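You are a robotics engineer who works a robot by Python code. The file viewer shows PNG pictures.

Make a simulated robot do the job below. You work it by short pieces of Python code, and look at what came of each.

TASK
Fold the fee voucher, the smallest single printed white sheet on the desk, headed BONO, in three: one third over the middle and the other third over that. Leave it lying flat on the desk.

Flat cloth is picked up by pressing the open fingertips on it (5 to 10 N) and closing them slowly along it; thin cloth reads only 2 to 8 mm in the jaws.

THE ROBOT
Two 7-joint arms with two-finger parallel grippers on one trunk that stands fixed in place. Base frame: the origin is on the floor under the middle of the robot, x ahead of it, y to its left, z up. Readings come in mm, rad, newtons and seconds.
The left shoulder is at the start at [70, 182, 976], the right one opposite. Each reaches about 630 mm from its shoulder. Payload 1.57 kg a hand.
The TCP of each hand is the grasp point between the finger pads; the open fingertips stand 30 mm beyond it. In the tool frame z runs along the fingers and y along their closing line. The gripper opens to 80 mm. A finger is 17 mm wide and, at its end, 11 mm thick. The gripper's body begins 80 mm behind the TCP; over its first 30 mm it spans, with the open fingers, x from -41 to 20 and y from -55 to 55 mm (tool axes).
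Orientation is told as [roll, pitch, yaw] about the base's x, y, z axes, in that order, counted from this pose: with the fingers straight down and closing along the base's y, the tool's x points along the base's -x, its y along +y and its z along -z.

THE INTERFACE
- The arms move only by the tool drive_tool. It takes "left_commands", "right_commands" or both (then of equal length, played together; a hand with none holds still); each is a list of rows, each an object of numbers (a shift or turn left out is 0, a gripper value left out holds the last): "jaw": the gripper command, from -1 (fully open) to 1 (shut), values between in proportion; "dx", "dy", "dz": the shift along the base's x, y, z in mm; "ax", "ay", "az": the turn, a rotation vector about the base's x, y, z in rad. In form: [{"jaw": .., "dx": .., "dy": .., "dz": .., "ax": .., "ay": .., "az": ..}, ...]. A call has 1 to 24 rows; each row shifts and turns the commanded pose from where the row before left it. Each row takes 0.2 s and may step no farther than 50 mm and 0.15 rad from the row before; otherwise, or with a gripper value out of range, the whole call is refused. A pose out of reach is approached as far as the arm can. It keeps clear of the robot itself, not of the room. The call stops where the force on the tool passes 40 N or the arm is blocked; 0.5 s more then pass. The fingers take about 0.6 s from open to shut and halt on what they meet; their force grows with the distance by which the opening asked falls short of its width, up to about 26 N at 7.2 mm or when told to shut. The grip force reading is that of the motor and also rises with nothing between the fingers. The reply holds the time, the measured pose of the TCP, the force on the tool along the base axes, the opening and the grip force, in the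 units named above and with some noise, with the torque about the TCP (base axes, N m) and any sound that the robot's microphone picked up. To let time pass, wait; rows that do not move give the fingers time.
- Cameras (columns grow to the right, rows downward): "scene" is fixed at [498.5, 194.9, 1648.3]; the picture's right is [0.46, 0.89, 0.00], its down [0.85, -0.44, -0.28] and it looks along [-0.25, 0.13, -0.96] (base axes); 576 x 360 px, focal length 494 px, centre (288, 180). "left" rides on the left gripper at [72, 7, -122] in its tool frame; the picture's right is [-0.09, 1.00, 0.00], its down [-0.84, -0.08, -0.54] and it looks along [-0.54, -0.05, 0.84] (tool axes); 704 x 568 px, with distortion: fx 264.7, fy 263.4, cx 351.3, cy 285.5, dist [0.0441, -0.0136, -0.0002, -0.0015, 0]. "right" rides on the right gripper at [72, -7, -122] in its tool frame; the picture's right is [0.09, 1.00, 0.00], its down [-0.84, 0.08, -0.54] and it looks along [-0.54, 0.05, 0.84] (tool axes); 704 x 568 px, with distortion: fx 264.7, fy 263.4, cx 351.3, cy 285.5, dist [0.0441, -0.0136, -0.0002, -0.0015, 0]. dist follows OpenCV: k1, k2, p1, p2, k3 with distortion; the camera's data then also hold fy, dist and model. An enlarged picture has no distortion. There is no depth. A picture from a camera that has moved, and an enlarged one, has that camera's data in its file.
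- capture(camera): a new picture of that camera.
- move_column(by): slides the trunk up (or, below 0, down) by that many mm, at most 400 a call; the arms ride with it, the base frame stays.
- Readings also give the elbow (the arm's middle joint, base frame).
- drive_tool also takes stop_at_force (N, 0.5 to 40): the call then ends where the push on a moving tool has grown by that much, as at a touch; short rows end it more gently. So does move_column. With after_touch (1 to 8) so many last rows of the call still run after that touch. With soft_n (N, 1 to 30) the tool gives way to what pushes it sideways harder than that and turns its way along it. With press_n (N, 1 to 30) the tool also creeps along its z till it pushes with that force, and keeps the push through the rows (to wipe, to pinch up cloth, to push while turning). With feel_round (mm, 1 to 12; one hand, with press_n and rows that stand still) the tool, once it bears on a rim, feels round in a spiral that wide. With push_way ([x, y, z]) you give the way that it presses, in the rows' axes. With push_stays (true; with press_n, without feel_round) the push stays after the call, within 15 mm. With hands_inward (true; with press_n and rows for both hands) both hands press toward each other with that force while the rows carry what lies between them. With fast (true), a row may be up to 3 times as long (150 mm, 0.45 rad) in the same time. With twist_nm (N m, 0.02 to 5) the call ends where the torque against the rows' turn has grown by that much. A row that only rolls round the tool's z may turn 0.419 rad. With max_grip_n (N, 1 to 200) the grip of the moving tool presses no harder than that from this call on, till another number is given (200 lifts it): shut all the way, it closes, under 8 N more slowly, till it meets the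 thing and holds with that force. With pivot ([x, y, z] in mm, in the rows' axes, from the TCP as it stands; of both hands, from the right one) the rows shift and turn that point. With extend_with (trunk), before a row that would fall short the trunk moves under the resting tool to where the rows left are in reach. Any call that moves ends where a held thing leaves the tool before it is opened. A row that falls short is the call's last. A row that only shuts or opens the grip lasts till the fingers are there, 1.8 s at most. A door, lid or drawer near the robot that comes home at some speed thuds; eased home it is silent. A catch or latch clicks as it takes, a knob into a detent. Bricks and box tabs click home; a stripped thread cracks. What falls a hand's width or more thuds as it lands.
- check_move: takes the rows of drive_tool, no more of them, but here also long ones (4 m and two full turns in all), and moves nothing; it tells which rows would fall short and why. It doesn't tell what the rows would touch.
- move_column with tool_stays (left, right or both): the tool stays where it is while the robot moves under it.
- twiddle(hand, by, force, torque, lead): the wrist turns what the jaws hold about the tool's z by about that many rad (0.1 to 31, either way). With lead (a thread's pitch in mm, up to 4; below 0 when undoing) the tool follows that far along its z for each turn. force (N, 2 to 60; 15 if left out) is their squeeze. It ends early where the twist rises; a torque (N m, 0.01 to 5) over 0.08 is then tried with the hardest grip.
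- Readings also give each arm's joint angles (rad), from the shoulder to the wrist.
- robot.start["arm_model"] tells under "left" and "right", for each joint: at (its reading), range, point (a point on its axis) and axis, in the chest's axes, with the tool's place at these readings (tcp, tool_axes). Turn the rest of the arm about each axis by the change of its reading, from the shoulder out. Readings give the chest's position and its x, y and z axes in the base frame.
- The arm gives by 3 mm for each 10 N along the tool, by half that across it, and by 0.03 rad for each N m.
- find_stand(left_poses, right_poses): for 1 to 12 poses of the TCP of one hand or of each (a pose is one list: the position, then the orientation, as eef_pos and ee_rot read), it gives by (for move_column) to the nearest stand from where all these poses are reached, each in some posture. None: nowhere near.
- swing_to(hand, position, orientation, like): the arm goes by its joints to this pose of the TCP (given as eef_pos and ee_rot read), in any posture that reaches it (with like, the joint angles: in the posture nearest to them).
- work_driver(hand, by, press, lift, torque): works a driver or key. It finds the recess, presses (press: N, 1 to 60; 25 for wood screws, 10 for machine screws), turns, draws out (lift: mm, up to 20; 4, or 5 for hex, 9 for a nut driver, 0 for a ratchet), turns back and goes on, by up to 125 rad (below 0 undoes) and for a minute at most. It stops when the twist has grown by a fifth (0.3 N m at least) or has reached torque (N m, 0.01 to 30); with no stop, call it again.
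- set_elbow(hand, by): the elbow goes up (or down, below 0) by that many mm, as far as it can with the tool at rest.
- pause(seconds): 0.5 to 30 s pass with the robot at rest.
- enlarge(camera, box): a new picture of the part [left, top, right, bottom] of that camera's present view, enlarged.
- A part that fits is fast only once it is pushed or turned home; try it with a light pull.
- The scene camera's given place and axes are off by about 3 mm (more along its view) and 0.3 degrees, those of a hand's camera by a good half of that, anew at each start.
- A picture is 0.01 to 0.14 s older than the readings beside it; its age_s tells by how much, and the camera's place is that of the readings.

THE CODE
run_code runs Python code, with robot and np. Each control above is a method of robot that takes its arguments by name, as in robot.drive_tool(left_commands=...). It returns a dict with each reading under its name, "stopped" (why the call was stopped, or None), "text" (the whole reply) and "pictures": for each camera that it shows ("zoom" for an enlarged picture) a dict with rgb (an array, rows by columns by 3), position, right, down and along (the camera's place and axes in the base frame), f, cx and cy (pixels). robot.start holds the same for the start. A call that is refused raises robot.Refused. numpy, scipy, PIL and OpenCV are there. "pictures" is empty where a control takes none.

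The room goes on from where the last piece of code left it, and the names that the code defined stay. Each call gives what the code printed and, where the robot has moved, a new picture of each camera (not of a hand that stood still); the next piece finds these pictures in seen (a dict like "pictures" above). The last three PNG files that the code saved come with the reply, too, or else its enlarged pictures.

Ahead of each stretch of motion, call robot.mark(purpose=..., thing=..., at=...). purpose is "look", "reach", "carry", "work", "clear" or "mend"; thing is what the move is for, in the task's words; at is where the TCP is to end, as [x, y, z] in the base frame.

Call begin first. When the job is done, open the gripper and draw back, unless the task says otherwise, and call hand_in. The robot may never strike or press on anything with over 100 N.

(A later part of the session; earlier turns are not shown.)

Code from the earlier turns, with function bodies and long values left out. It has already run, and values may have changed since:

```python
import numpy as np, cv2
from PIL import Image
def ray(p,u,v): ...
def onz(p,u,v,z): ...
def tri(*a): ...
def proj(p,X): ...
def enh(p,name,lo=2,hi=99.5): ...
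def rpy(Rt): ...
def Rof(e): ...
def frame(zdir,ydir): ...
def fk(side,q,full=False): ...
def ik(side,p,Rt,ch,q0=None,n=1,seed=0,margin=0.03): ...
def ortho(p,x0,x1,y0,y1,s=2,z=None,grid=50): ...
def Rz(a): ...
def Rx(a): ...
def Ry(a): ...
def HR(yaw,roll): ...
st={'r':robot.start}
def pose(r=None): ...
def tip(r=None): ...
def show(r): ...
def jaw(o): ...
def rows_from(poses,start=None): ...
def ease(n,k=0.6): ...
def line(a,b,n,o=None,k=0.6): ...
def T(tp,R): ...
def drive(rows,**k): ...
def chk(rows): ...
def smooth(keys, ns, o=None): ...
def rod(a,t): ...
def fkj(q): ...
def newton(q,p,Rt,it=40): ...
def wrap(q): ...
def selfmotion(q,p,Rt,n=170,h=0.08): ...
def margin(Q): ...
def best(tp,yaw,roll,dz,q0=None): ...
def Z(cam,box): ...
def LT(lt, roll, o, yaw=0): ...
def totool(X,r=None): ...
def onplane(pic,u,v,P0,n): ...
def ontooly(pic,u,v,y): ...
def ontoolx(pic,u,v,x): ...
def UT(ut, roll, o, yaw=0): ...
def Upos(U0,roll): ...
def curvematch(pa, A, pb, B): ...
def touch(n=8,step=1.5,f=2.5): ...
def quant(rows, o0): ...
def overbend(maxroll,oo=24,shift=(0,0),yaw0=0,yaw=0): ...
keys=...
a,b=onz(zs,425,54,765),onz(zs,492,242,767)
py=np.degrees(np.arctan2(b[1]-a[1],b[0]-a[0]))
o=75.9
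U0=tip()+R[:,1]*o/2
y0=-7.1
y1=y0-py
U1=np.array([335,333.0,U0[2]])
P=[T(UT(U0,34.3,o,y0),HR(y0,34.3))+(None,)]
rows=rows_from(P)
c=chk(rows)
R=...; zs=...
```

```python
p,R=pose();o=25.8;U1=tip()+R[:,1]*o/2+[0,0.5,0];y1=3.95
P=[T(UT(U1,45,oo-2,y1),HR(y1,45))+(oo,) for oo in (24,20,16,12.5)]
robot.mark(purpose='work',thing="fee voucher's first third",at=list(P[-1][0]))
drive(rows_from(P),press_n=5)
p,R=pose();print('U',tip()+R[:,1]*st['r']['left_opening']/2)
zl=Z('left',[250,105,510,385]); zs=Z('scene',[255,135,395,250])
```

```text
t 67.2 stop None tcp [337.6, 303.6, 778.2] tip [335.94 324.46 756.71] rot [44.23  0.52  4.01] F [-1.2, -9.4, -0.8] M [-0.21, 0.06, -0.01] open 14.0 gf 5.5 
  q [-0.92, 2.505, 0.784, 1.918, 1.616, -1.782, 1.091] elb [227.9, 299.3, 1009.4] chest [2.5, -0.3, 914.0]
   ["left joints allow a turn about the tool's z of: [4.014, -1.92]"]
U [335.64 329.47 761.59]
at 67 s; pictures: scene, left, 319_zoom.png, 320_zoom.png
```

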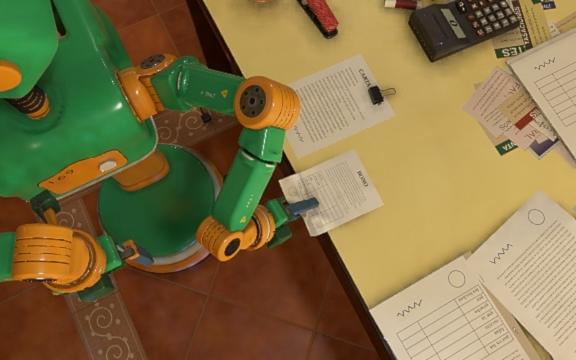

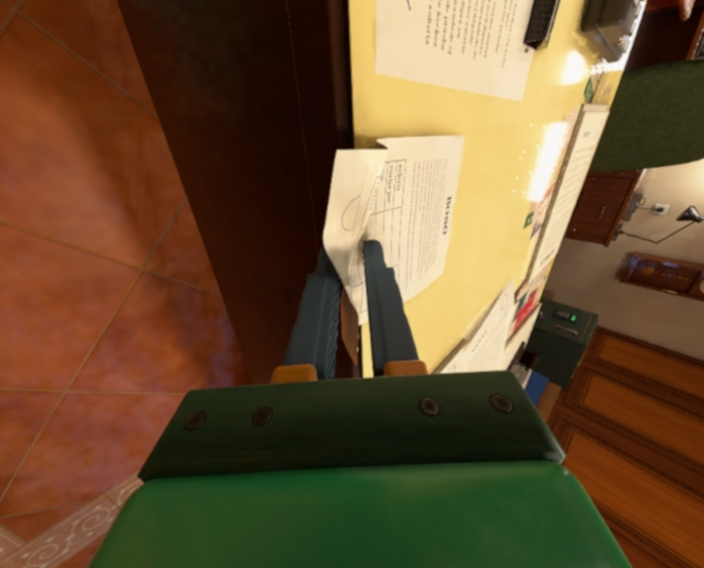

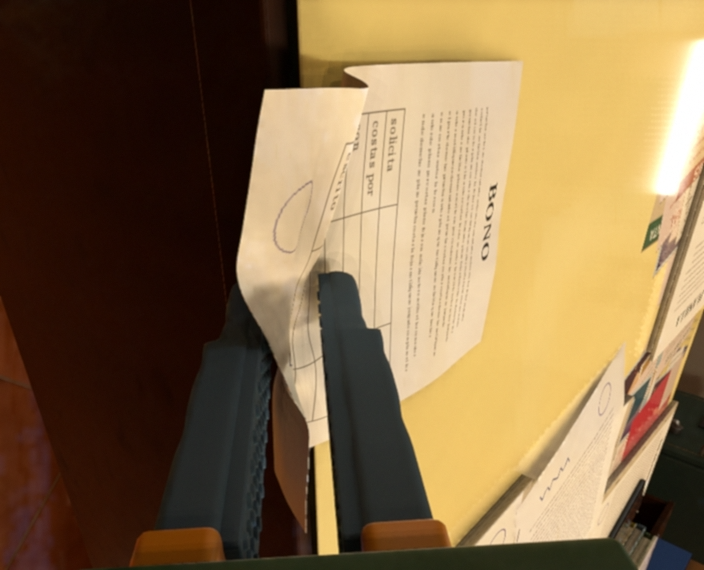

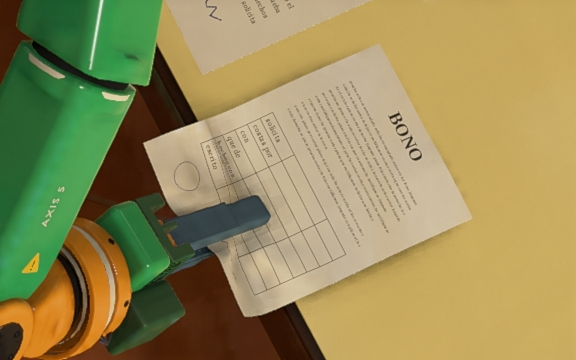

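```python
YE=319.5
p,R=pose();U1=tip()+R[:,1]*7+[0,0.5,-0.3]
P=[]
for t in ease(7):
    rr=44.2+(0-44.2)*t;yy=4+(0-4)*t*0
    P.append(T(UT(U1,rr,12.5,yy),HR(yy,rr)))
robot.mark(purpose='work',thing="fee voucher's first third",at=list(P[-1][0]))
drive(rows_from(P),press_n=5)
p,R=pose();print('U',tip()+R[:,1]*st['r']['left_opening']/2)
zl=Z('left',[250,105,510,385]); zs=Z('scene',[255,135,395,250]); zr=Z('right',[560,140,704,290])
```

```text
t 68.8 stop stopped in row 6 (left hand): the held thing left the tool; the commanded pose is now the measured one tcp [335.4, 321.2, 787.4] tip [335.06 329.58 758.59] rot [16.21 -0.57  4.3 ] F [-0.7, 1.1, 2.5] M [0.01, 0.02, 0.03] open 12.4 gf 0.9 
  q [-0.71, 2.094, 0.819, 1.847, 1.731, -1.676, 0.702] elb [159.8, 363.3, 995.5] chest [3.2, -0.3, 913.1]
   ["left joints allow a turn about the tool's z of: [3.665, -2.269]", 'stopped in row 6 (left hand): the held thing left the tool; the commanded pose is now the measured one']
U [334.6  335.51 760.33]
at 69 s; pictures: scene, left, 323_zoom.png, 324_zoom.png, 325_zoom.png
```

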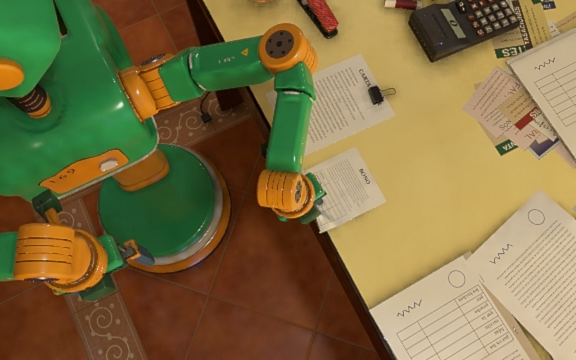

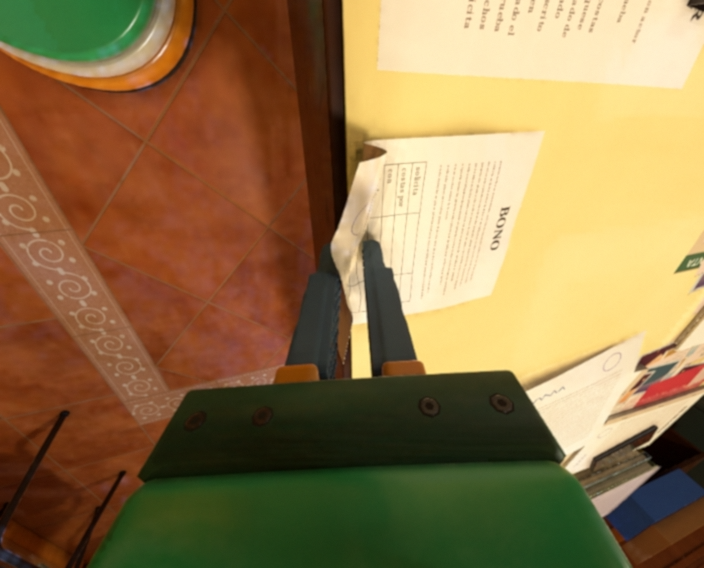

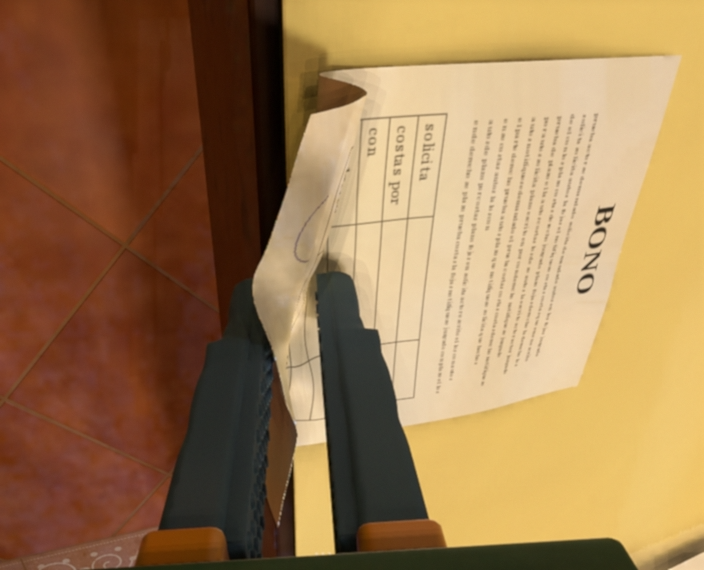

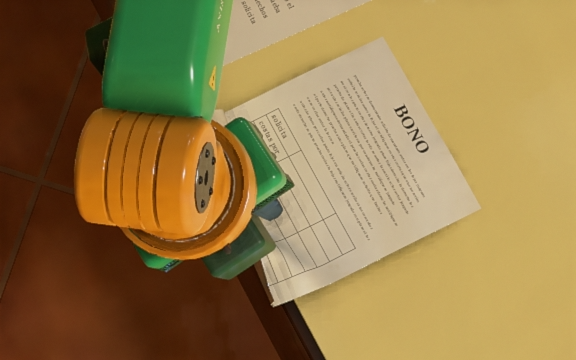

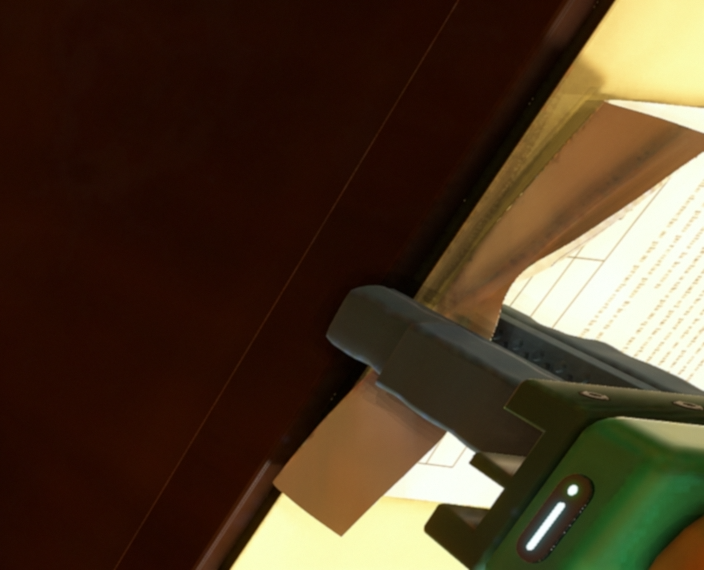

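```python
p,R=pose();U1=tip()+R[:,1]*6.2;U1[2]=760.7
P=[]
for rr,oo in [(12,None),(7,None),(3,None),(1,8),(0,4),(0,0),(0,0)]:
    P.append(T(UT(U1,rr,max(oo,1.4) if oo is not None else 12.4,3),HR(3,rr))+(oo,))
robot.mark(purpose='work',thing="fee voucher's first third",at=list(P[-1][0]))
drive(rows_from(P),press_n=4)
p,R=pose();print('U',tip()+R[:,1]*st['r']['left_opening']/2)
zl=Z('left',[250,105,510,385]); zs=Z('scene',[255,135,395,250]); zr=Z('right',[580,150,704,300])
```

```text
t 70.5 stop None tcp [336.4, 333.5, 790.9] tip [336.38 333.35 760.9 ] rot [-0.29  0.06  2.75] F [0.2, -0.9, 4.2] M [-0.02, 0.01, 0.01] open 1.7 gf 26.8 
  q [-0.679, 1.925, 0.841, 1.653, 1.857, -1.672, 0.391] elb [139.2, 379.6, 974.5] chest [2.2, 1.4, 913.0]
   ["left joints allow a turn about the tool's z of: [3.316, -2.618]"]
U [336.34 334.2  760.9 ]
at 71 s; pictures: scene, left, 328_zoom.png, 329_zoom.png, 330_zoom.png
```

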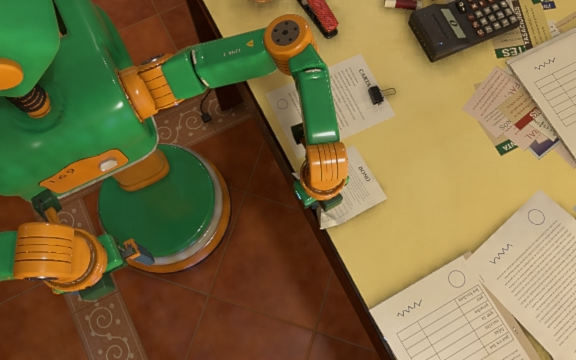

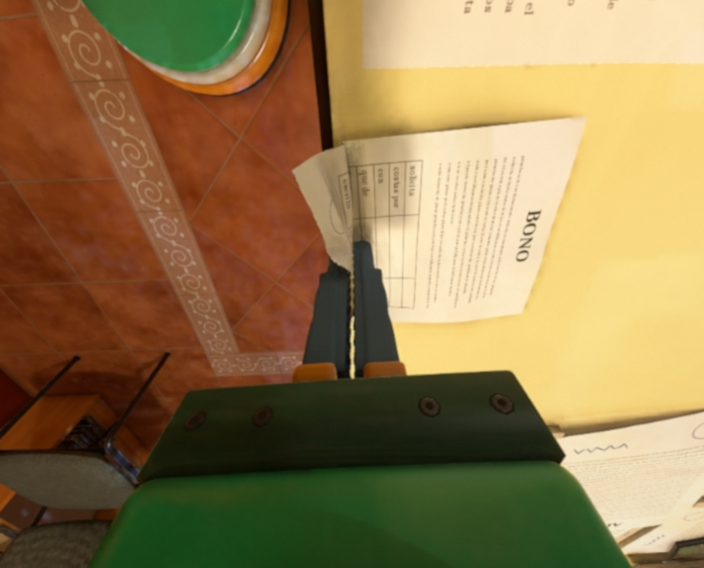

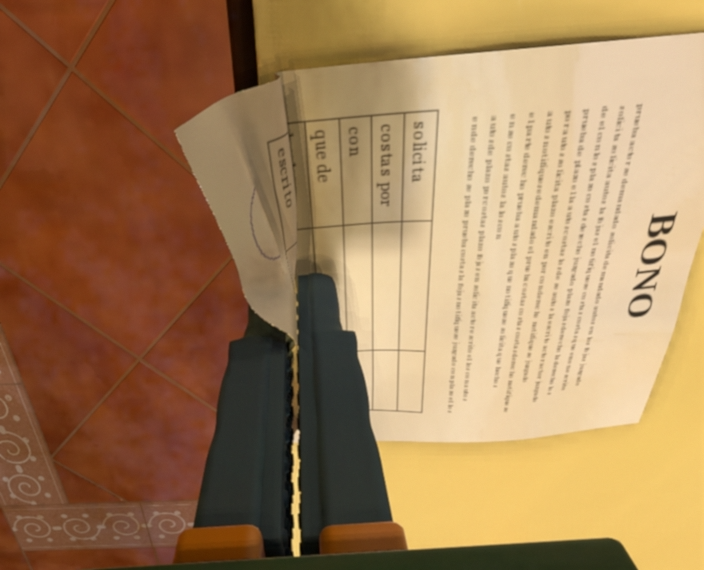

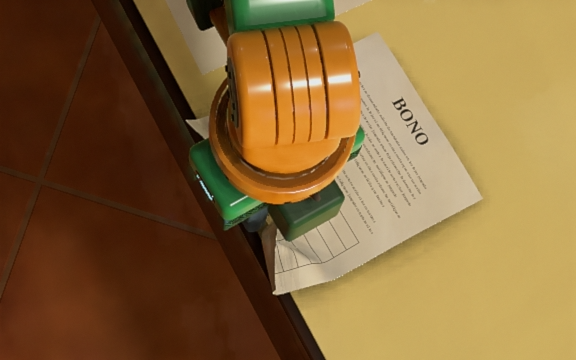

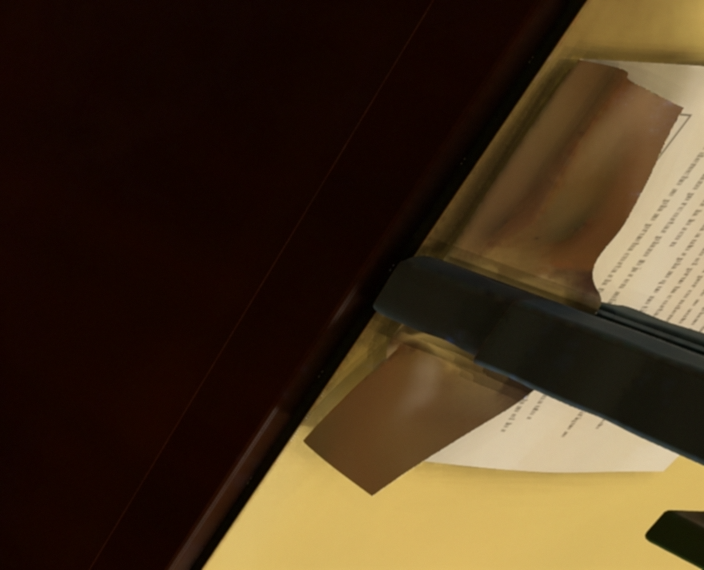

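```python
z5=Z('scene',[300,190,360,240]); z4=Z('right',[620,215,704,290]); z2=Z('left',[290,135,400,245])
print('R fold',tri((zr,303,440),(zs,273,294)))
print('BL',tri((zl,174,131),(zr,683,107),(zs,186,120)))
print('L fold',tri((zl,279,72),(zr,579,59)))
print('TR',tri((zl,638,422),(zs,482,197)),'TL',tri((seen['left'],584,117),(zs,378,32)))
```

```text
R fold (array([384.17, 317.71, 774.73]), [np.float64(0.6150993315321612), np.float64(0.6150993315320384)])
BL (array([278.44, 315.57, 809.  ]), [np.float64(1.5011257996261682), np.float64(1.8170045506364547), np.float64(0.3678276531469335)])
L fold (array([273.15, 333.22, 765.11]), [np.float64(1.7440548475287858), np.float64(1.7440548475287745)])
TR (array([388.92, 454.65, 762.51]), [np.float64(1.742107420105142), np.float64(1.7421074201050828)]) TL (array([269.8 , 452.91, 755.51]), [np.float64(2.3484659664947887), np.float64(2.348465966494795)])
at 71 s; pictures: 332_zoom.png, 333_zoom.png, 334_zoom.png
```

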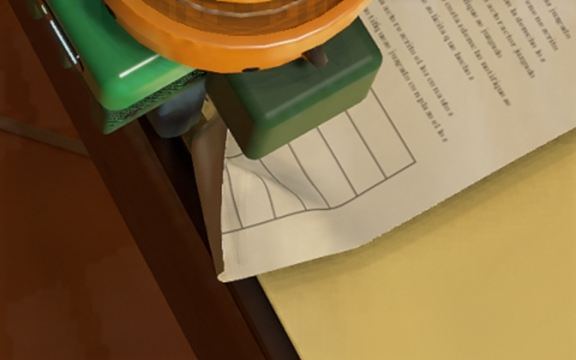

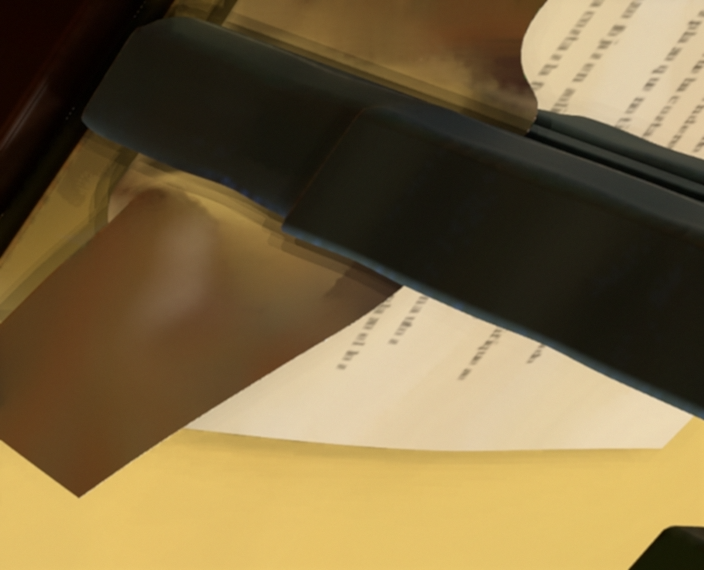

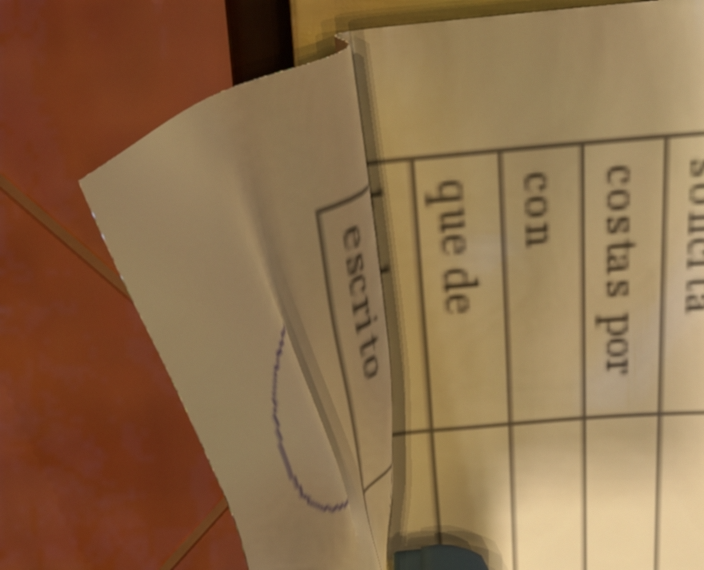

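```python
p,R=pose();U1=tip()+R[:,1]*0.8
P=[T(UT(U1+[0,0,dz],0,oo,2.7),HR(2.7,0))+(oo,) for oo,dz in [(10,0.5),(22,1),(34,2)]]
keys=[(P[-1][0]+30*P[-1][1][:,2],2.7,0,34),(UT((342,339,775),2,46,2),2,2,46),(UT((366,340,781),5,54,1),1,5,54)]
P+=smooth(keys,[2,3])
robot.mark(purpose='mend',thing="fee voucher's first fold, right half",at=list(P[-1][0]))
drive(quant(rows_from(P),1.7))
p,R=pose();print('U',tip()+R[:,1]*st['r']['left_opening']/2)
zl=Z('left',[250,65,510,345]); zs=Z('scene',[255,135,395,250]); zr=Z('right',[580,150,704,300])
```

```text
t 72.7 stop None tcp [365.8, 312.2, 806.8] tip [365.71 314.98 776.93] rot [5.33 0.06 1.26] F [0.0, -0.1, 0.3] M [0.01, -0.01, -0.03] open 54.2 gf 0.2 
  q [-0.744, 2.159, 0.859, 1.559, 1.906, -1.637, 0.44] elb [171.5, 355.7, 1002.6] chest [2.6, 0.9, 913.5]
   ["left joints allow a turn about the tool's z of: [3.491, -2.618]"]
U [365.12 341.96 779.45]
at 73 s; pictures: scene, left, 336_zoom.png, 337_zoom.png, 338_zoom.png
```

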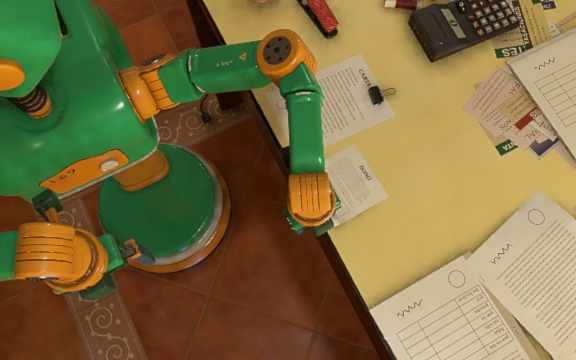

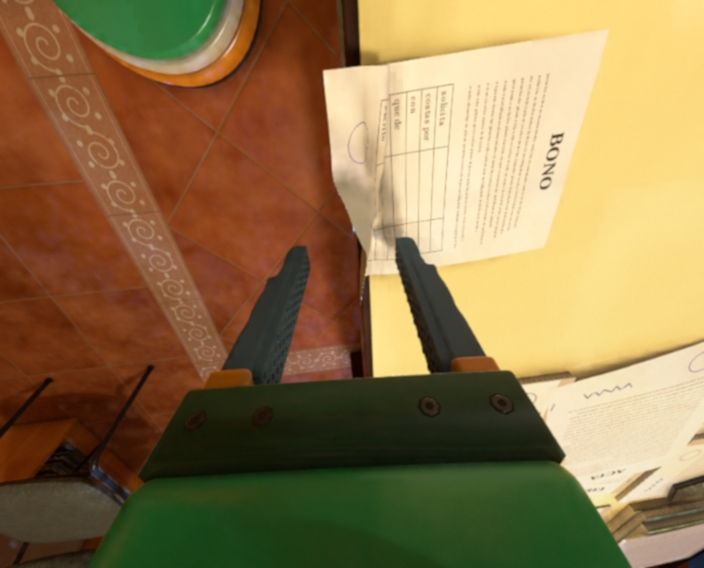

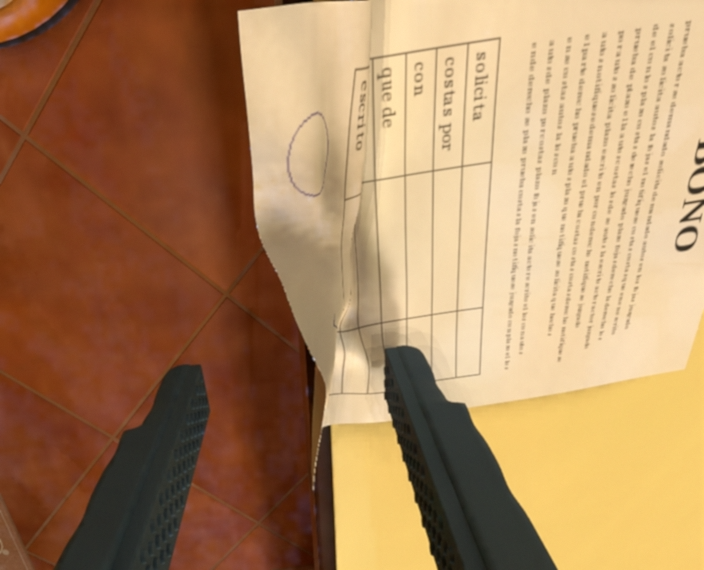

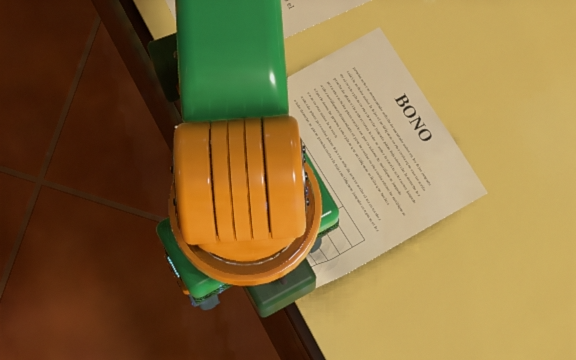

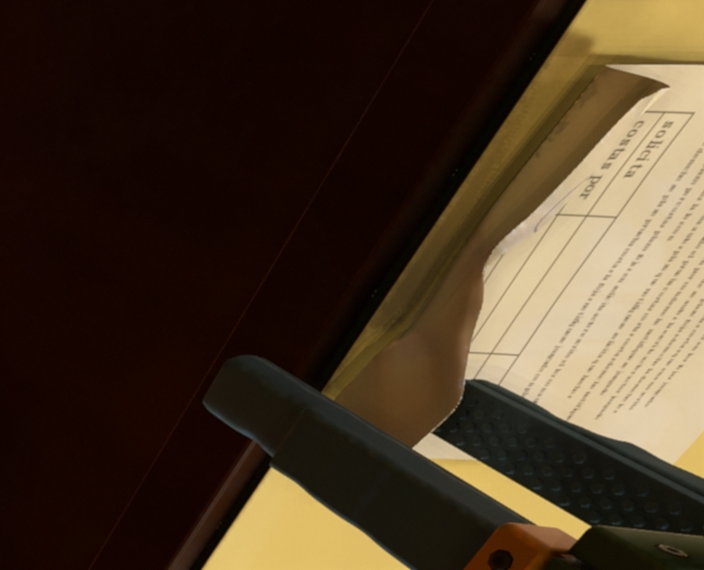

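```python
Lp=seen['left']
print('TR',tri((zl,685,370),(zs,487,192)),'TL',tri((Lp,608,30),(zs,379,27)))
print('t3',tri((zl,480,376),(zs,365,239)),'t4',tri((zl,500,38),(zr,694,112)),'c2',tri((zl,483,308),(zr,519,353)))
for uv in [(483,308),(456,312),(430,316),(406,320),(383,324),(361,328),(341,331)]: print(onz(zl,*uv,764))
```

```text
TR (array([387.79, 459.81, 758.97]), [np.float64(2.1397893236150716), np.float64(2.1397893236150867)]) TL (array([266.82, 456.7 , 753.  ]), [np.float64(2.2249401314862087), np.float64(2.2249401314861457)])
t3 (array([379.63, 380.44, 763.51]), [np.float64(1.8975115017797701), np.float64(1.897511501779775)]) t4 (array([283.59, 372.3 , 766.17]), [np.float64(2.5744403992125915), np.float64(2.57444039921278)]) c2 (array([352.95, 374.57, 767.87]), [np.float64(1.1987754496572844), np.float64(1.1987754496572272)])
[355.66 376.5  764.  ]
[356.08 367.76 764.  ]
[356.53 359.36 764.  ]
[357.04 351.61 764.  ]
[357.6  344.19 764.  ]
[358.18 337.09 764.  ]
[358.5  330.63 764.  ]
at 73 s; pictures: none, as the robot has not moved
```

```python
r=drive([dict(dx=3,dz=-8),dict(dz=-5)]+[dict(dz=-1.5)]*7,stop_at_force=3)
p,R=pose();o=54.2;U0=tip()+R[:,1]*o/2;print('U',U0)
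zl=Z('left',[330,170,470,310])
Image.fromarray(zl['rgb']).save('pin.png')
```

```text
t 74.9 stop stopped in row 8 (left hand): the force on the tool changed by as much as was asked; the commanded pose now lies on the row's line, as far along as the tool got tcp [370.5, 310.6, 788.2] tip [370.41 313.38 758.33] rot [5.33 0.06 1.26] F [0.1, -0.9, 0.8] M [0.04, 0.01, 0.03] open 54.3 gf 1.1 
  q [-0.785, 2.154, 0.838, 1.58, 1.883, -1.574, 0.454] elb [174.5, 355.4, 996.5] chest [2.3, 0.8, 913.5]
   ["left joints allow a turn about the tool's z of: [3.491, -2.618]", "stopped in row 8 (left hand): the force on the tool changed by as much as was asked; the commanded pose now lies on the row's line, as far along as the tool got"]
U [369.82 340.36 760.85]
at 75 s; pictures: scene, left, pin.png
```

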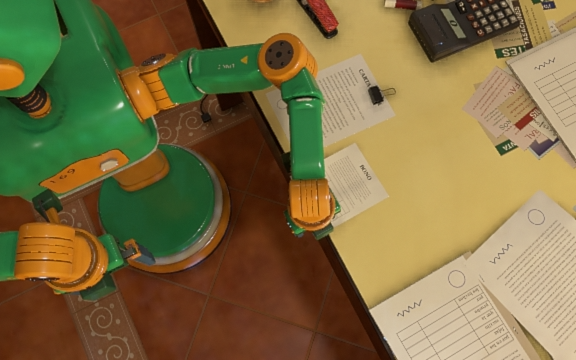

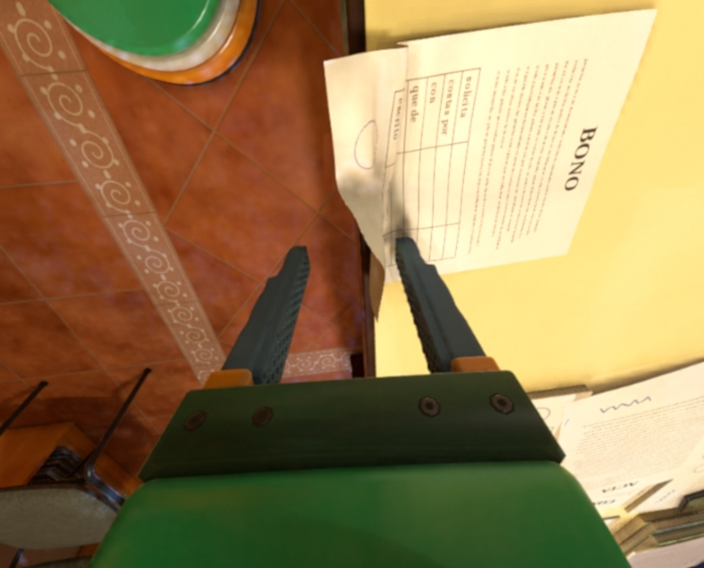

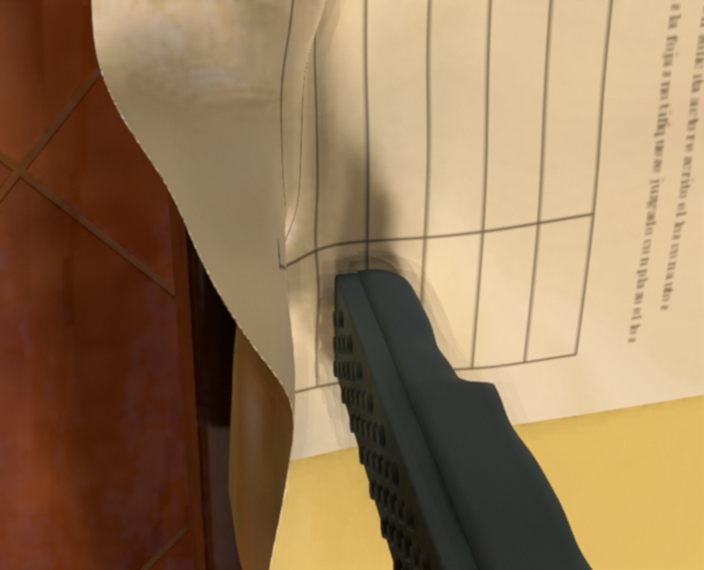

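```python
r=drive([dict(dz=3.5,dy=1),dict(dy=5,dx=-1)])
r=touch(5)
p,R=pose();o=54.3;U0=tip()+R[:,1]*o/2;print('U',U0)
y0=1.3;U1=np.array([368,328.0,U0[2]])
P=[T(UT(U0,5.3,o,y0),HR(y0,5.3))+(None,)]
for t,oo in zip(ease(7),(None,None,None,None,49,44,39)):
    yy=y0;rr=5.3+(40-5.3)*t
    P.append(T(UT(U0+(U1-U0)*t,rr,oo or o,yy),HR(yy,rr))+(oo,))
rows=rows_from(P);c=chk(rows)
if 'every row' in c['text']:
    robot.mark(purpose='work',thing="fee voucher's first fold, right half",at=list(P[-1][0]))
    drive(rows,press_n=5)
    p,R=pose();print('U',tip()+R[:,1]*st['r']['left_opening']/2)
    zl=Z('left',[280,105,500,385]); zs=Z('scene',[255,135,395,250])
```

```text
t 75.8 stop None tcp [368.2, 317.8, 792.2] tip [368.12 320.47 762.32] rot [5.1  0.06 1.15] F [-0.8, -0.1, -0.2] M [0.04, -0.02, 0.04] open 54.2 gf 0.2 
  q [-0.771, 2.138, 0.836, 1.566, 1.883, -1.588, 0.424] elb [172.3, 356.2, 996.8] chest [2.6, 1.1, 913.5]
   ["left joints allow a turn about the tool's z of: [3.316, -2.618]"]
t 77.1 stop stopped in row 4 (left hand): the force on the tool changed by as much as was asked; the commanded pose now lies on the row's line, as far along as the tool got tcp [369.1, 316.8, 788.3] tip [368.99 319.52 758.42] rot [5.21 0.11 1.15] F [-0.7, 0.0, 0.3] M [0.05, 0.01, 0.03] open 54.2 gf 0.2 
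  q [-0.78, 2.138, 0.831, 1.567, 1.878, -1.58, 0.426] elb [173.1, 356.6, 994.7] chest [2.4, 0.8, 913.5]
   ["left joints allow a turn about the tool's z of: [3.316, -2.618]", "stopped in row 4 (left hand): the force on the tool changed by as much as was asked; the commanded pose now lies on the row's line, as far along as the tool got"]
U [368.45 346.56 760.89]
every row is in reach
t 79.0 stop None tcp [367.4, 294.2, 771.3] tip [367.01 313.55 748.37] rot [40.16  0.    1.15] F [-0.3, 0.4, 2.5] M [0.11, 0.04, 0.03] open 39.4 gf 1.5 
  q [-0.918, 2.587, 0.74, 1.778, 1.651, -1.651, 0.974] elb [233.3, 282.3, 1016.6] chest [2.3, 1.1, 913.9]
   ["left joints allow a turn about the tool's z of: [3.84, -1.92]"]
U [366.71 328.6  761.08]
at 79 s; pictures: scene, left, 347_zoom.png, 348_zoom.png
```

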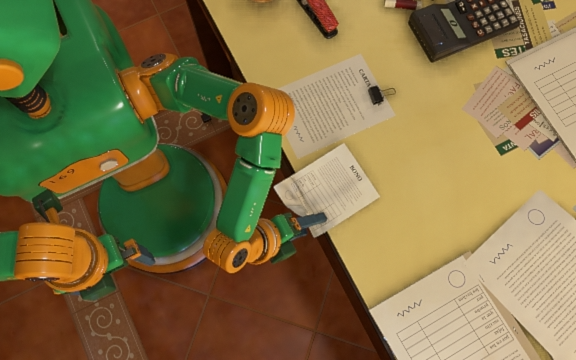

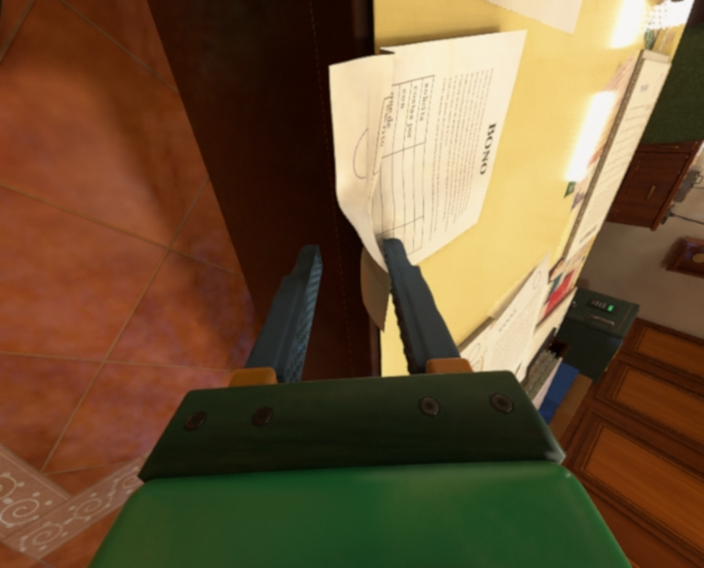

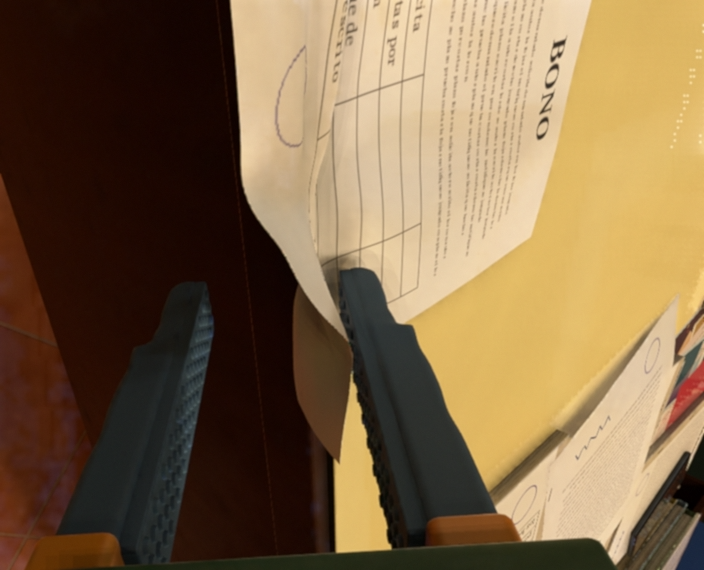

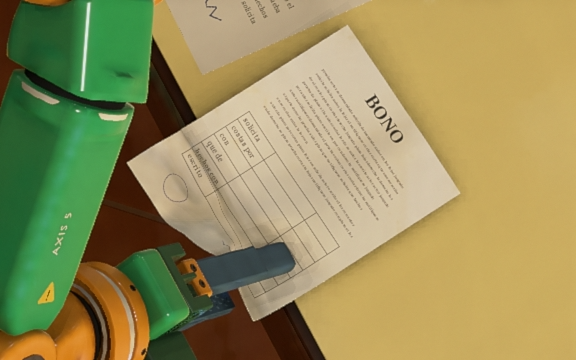

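```python
p,R=pose();U1=tip()+R[:,1]*19.7+[0,-0.6,0];y1=1.2
P=[T(UT(U1,rr,max(oo-1,1.4),y1),HR(y1,rr))+(oo,) for rr,oo in [(39.5,34),(39,29),(38,24),(37,19),(36,14),(35,9),(34,4.5),(33,0),(33,0)]]
robot.mark(purpose='work',thing="fee voucher's first fold, right half",at=list(P[-1][0]))
drive(rows_from(P),press_n=4)
p,R=pose();print('U',tip()+R[:,1]*st['r']['left_opening']/2)
zl=Z('left',[250,35,530,385]); zs=Z('scene',[255,135,395,250])
```

```text
t 81.0 stop None tcp [367.7, 309.6, 785.1] tip [367.37 325.89 759.91] rot [32.89 -0.17  1.43] F [1.0, -4.6, 2.3] M [-0.07, -0.04, -0.07] open 1.6 gf 25.8 
  q [-0.84, 2.435, 0.764, 1.758, 1.667, -1.648, 0.82] elb [212.1, 309.1, 1020.6] chest [2.0, -0.0, 913.0]
   ["left joints allow a turn about the tool's z of: [3.665, -2.094]"]
U [367.35 326.56 760.34]
at 81 s; pictures: scene, left, 351_zoom.png, 352_zoom.png
```

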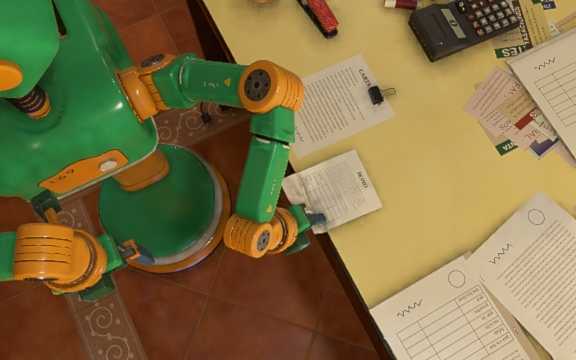

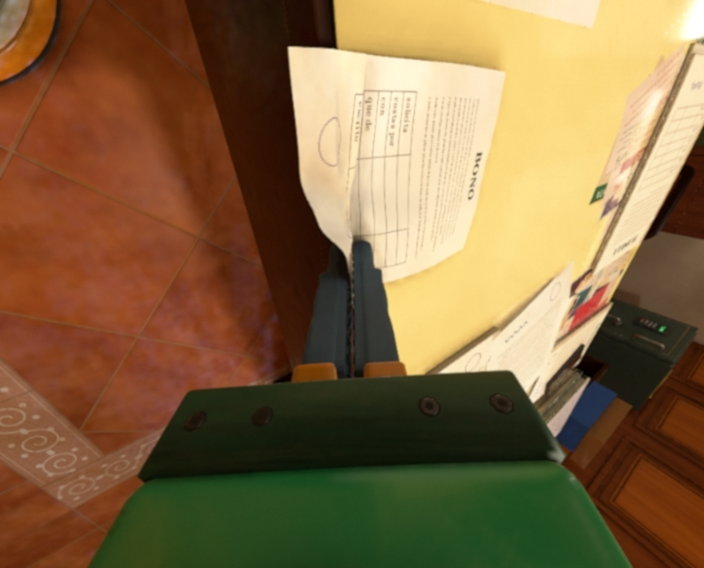

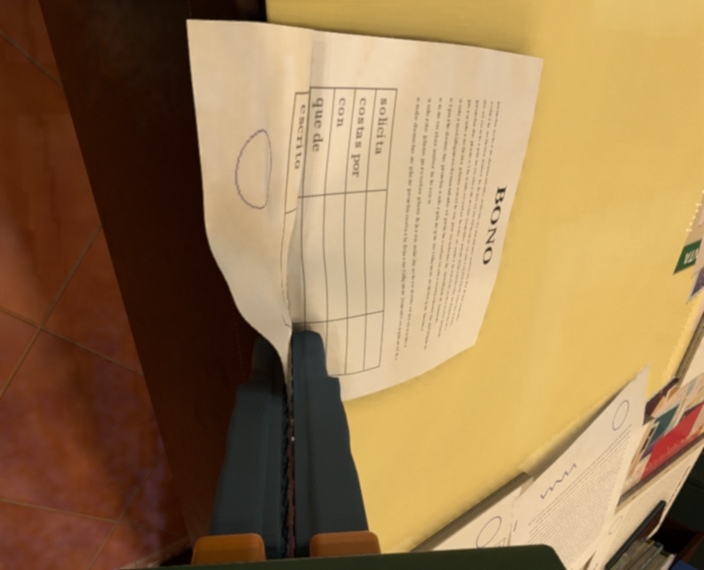

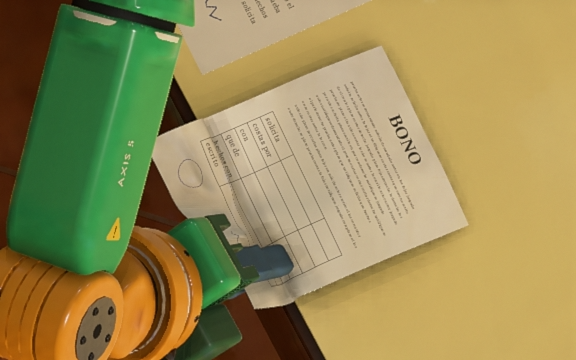

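```python
p,R=pose();U0=tip()+R[:,1]*0.8
keys=[(tip(),1.4,32.9,0),((367,328,763.5),1,24,0),((367,333,763),1,5,0),((367,335,763.2),1,-18,0)]
P=[x[:2] for x in smooth(keys,[2,3,4])]
robot.mark(purpose='work',thing="fee voucher's first fold, right half",at=list(P[-1][0]))
drive(rows_from(P))
zl=Z('left',[250,35,530,385]); zs=Z('scene',[255,135,395,250]); zr=Z('right',[580,150,704,300])
```

```text
t 83.3 stop None tcp [366.4, 346.1, 793.5] tip [366.5  336.58 765.05] rot [-18.51   0.06   0.8 ] F [-1.1, 0.2, 4.7] M [0.06, 0.02, 0.02] open 1.6 gf 25.7 
  q [-0.895, 2.032, 0.887, 1.098, 2.171, -1.667, -0.063] elb [168.5, 370.6, 972.8] chest [0.1, 0.3, 913.9]
   ["left joints allow a turn about the tool's z of: [2.967, -3.316]"]
at 83 s; pictures: scene, left, 355_zoom.png, 356_zoom.png, 357_zoom.png
```

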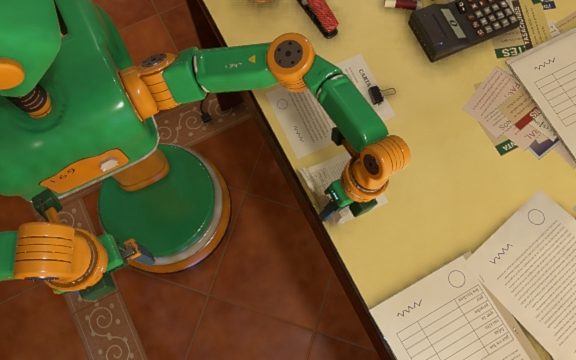

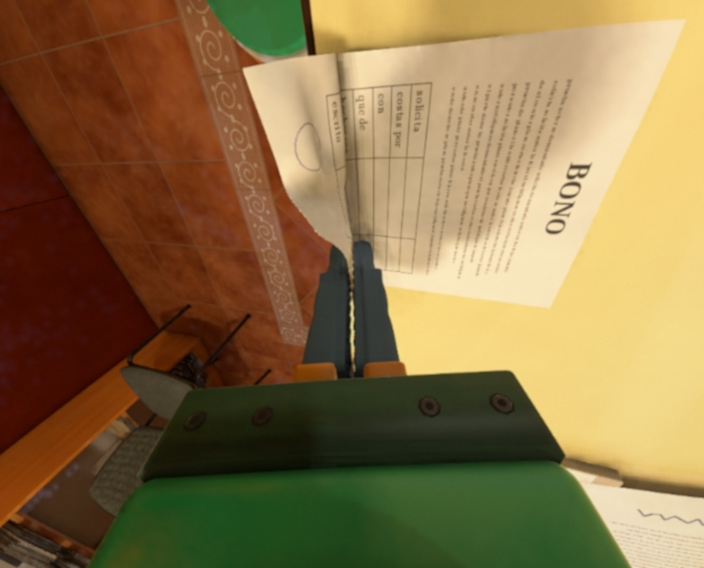

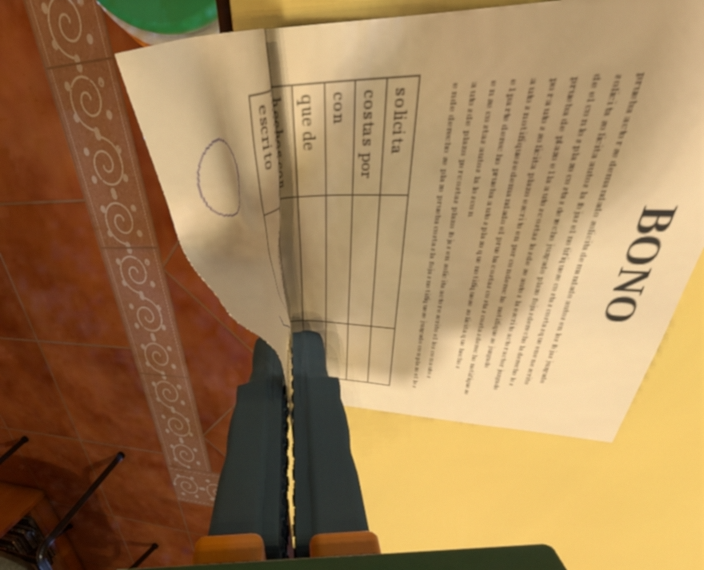

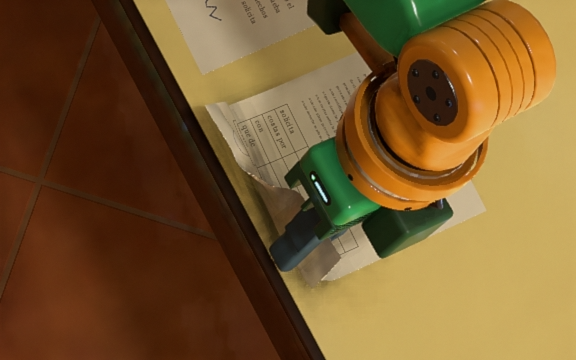

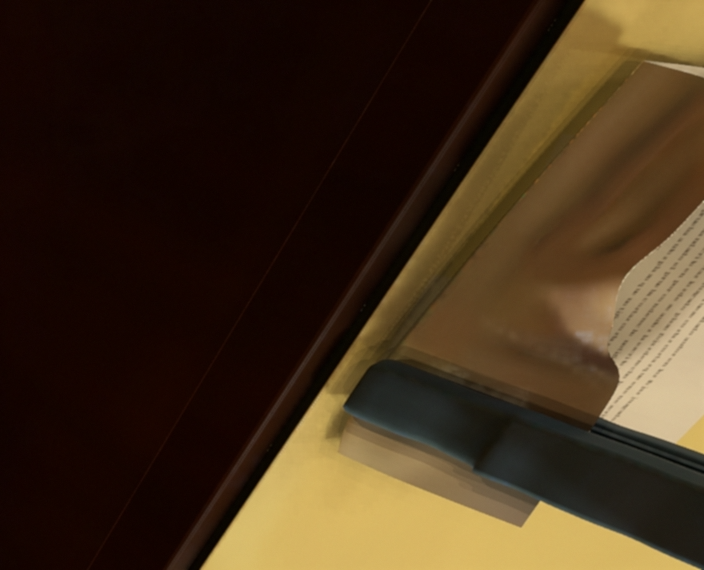

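```python
p,R=pose();U1=tip()+R[:,1]*0.8
P=[T(UT(U1+[0,dy,dz],rr,oo,0.8),HR(0.8,rr))+(oo,) for rr,oo,dy,dz in [(-16,10,0,0.5),(-12,22,1,1),(-8,34,2,3)]]
keys=[(P[-1][0]+30*P[-1][1][:,2],0.8,-8,34),(UT((352,346,779),-2,46,0),0,-2,46),(UT((300,346,783),5,54,0),0,5,54)]
P+=smooth(keys,[2,4])
robot.mark(purpose='mend',thing="fee voucher's first fold, left half",at=list(P[-1][0]))
drive(quant(rows_from(P),1.7))
p,R=pose();print('U',tip()+R[:,1]*st['r']['left_opening']/2)
zl=Z('left',[280,135,520,375]); zs=Z('scene',[255,135,395,250]); zr=Z('right',[580,150,704,300])
```

```text
t 85.4 stop None tcp [300.8, 316.6, 808.5] tip [300.96 319.36 778.63] rot [ 5.27 -0.29 -0.17] F [0.3, 0.4, 0.9] M [0.0, 0.02, 0.02] open 51.5 gf 0.0 
  q [-0.475, 1.869, 0.789, 1.937, 1.845, -1.784, 0.559] elb [121.1, 385.0, 974.4] chest [0.5, 0.6, 913.8]
   ["left joints allow a turn about the tool's z of: [3.491, -2.443]"]
U [301.02 345.   780.99]
at 85 s; pictures: scene, left, 360_zoom.png, 361_zoom.png, 362_zoom.png
```

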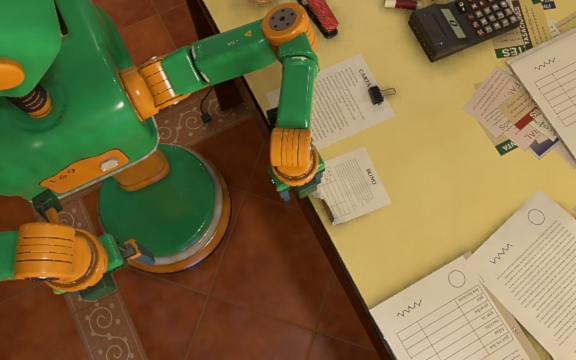

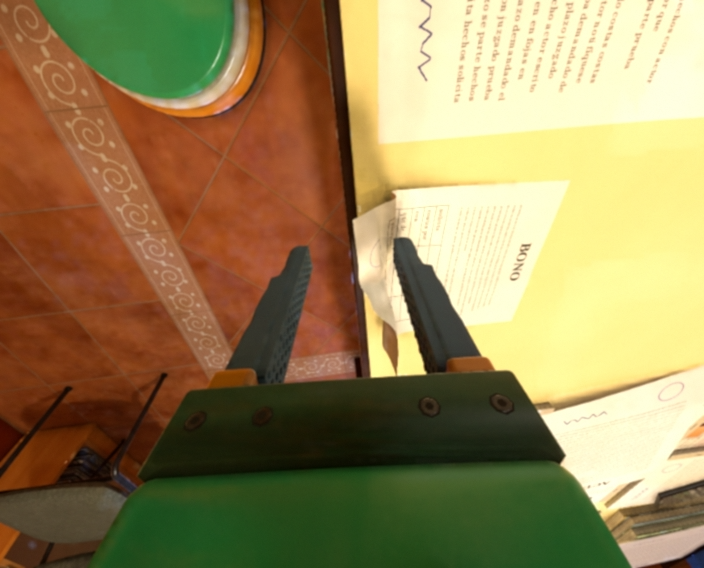

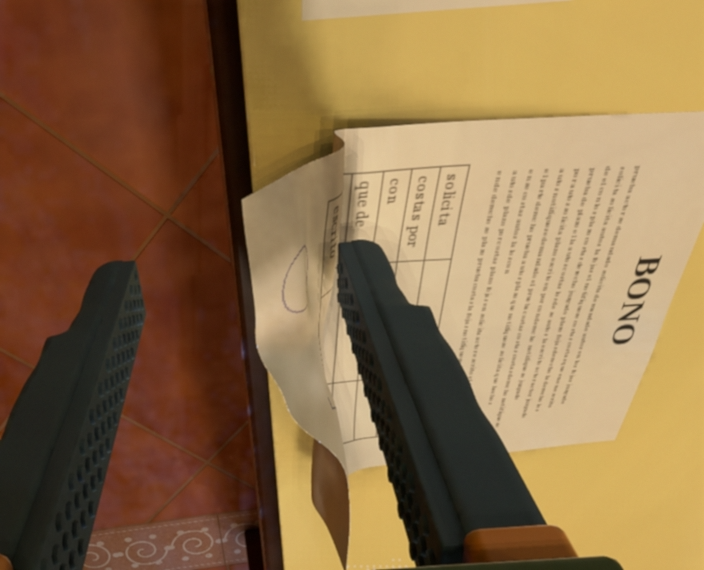

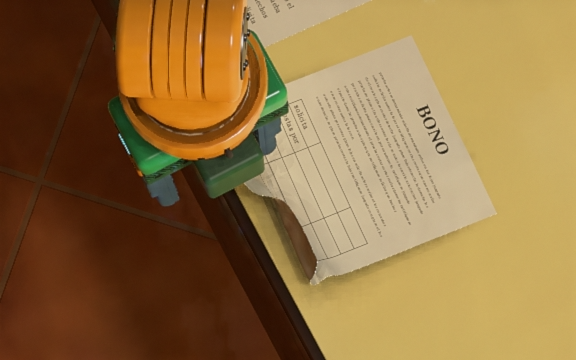

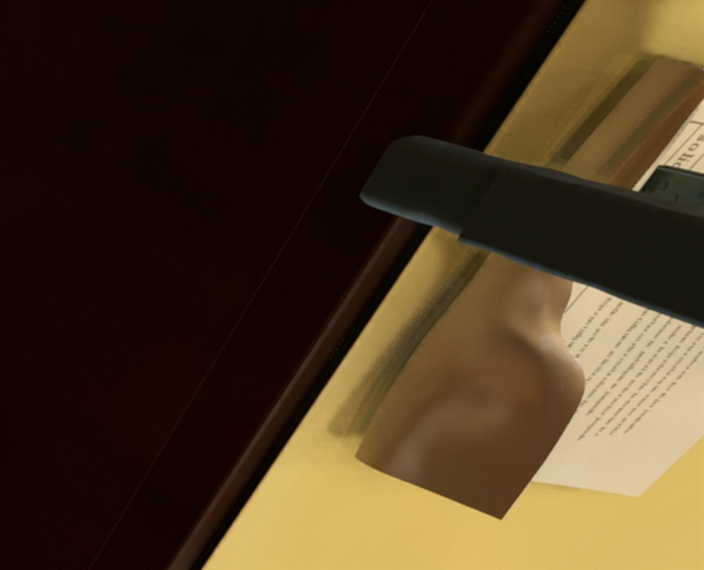

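```python
Lp=seen['left']
print('TR',tri((zl,615,439),(zs,497,214)),'TL',tri((Lp,569,181),(zs,411,36)))
print('t4',tri((zl,470,164),(zs,301,99)),'t3',onz(zs,368,244,763))
print('L fold',tri((zl,335,130),(zr,652,57)),'R fold',tri((zr,356,457),(zs,312,286)),'BR',tri((zr,501,519),(zs,317,262)))
for uv in [(470,164),(441,167),(412,169),(383,171),(354,173)]: print(onz(zl,*uv,763))
for uv in [(450,259),(421,260),(392,261)]: print(onz(zl,*uv,763))
```

```text
TR (array([401.02, 459.39, 755.86]), [np.float64(1.639532058949411), np.float64(1.6395320589493014)]) TL (array([280.5, 470.1, 754.6]), [np.float64(1.8332095303386338), np.float64(1.8332095303386118)])
t4 (array([285.49, 389.54, 757.31]), [np.float64(1.9219793314957274), np.float64(1.92197933149558)]) t3 [382.3 382.5 763. ]
L fold (array([268.45, 346.32, 769.5 ]), [np.float64(0.5524948751244473), np.float64(0.5524948751243384)]) R fold (array([389.09, 340.76, 771.44]), [np.float64(1.4550433223062924), np.float64(1.4550433223064427)]) BR (array([384.32, 342.08, 815.58]), [np.float64(1.5506175153129995), np.float64(1.5506175153129287)])
[284.04 385.05 763.  ]
[283.87 376.99 763.  ]
[283.43 368.94 763.  ]
[283.   360.93 763.  ]
[282.56 352.97 763.  ]
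[311.87 381.99 763.  ]
[310.99 373.19 763.  ]
[310.11 364.46 763.  ]
at 85 s; pictures: none, as the robot has not moved
```

```python
o=51.5
a=T(UT((297.5,354,768),5,o,-4),HR(-4,5))
rows=rows_from(line(pose(),a,2))+[dict(dz=-1.5)]*8
r=drive(rows,stop_at_force=3)
p,R=pose();U0=tip()+R[:,1]*st['r']['left_opening']/2;print('U',U0)
zl=Z('left',[330,170,470,310]);zs=Z('scene',[255,135,395,250])
```

```text
t 87.8 stop stopped in row 8 (left hand): the force on the tool changed by as much as was asked; the commanded pose now lies on the row's line, as far along as the tool got tcp [296.8, 325.6, 788.8] tip [296.97 328.23 758.92] rot [ 5.04  0.   -3.72] F [0.2, -0.5, 1.7] M [0.05, -0.03, 0.0] open 51.5 gf 0.3 
  q [-0.48, 1.789, 0.752, 1.977, 1.773, -1.772, 0.475] elb [113.9, 392.1, 961.6] chest [0.4, 0.6, 913.8]
   ["left joints allow a turn about the tool's z of: [3.491, -2.443]", "stopped in row 8 (left hand): the force on the tool changed by as much as was asked; the commanded pose now lies on the row's line, as far along as the tool got"]
U [298.64 353.83 761.18]
at 88 s; pictures: scene, left, 365_zoom.png, 366_zoom.png
```

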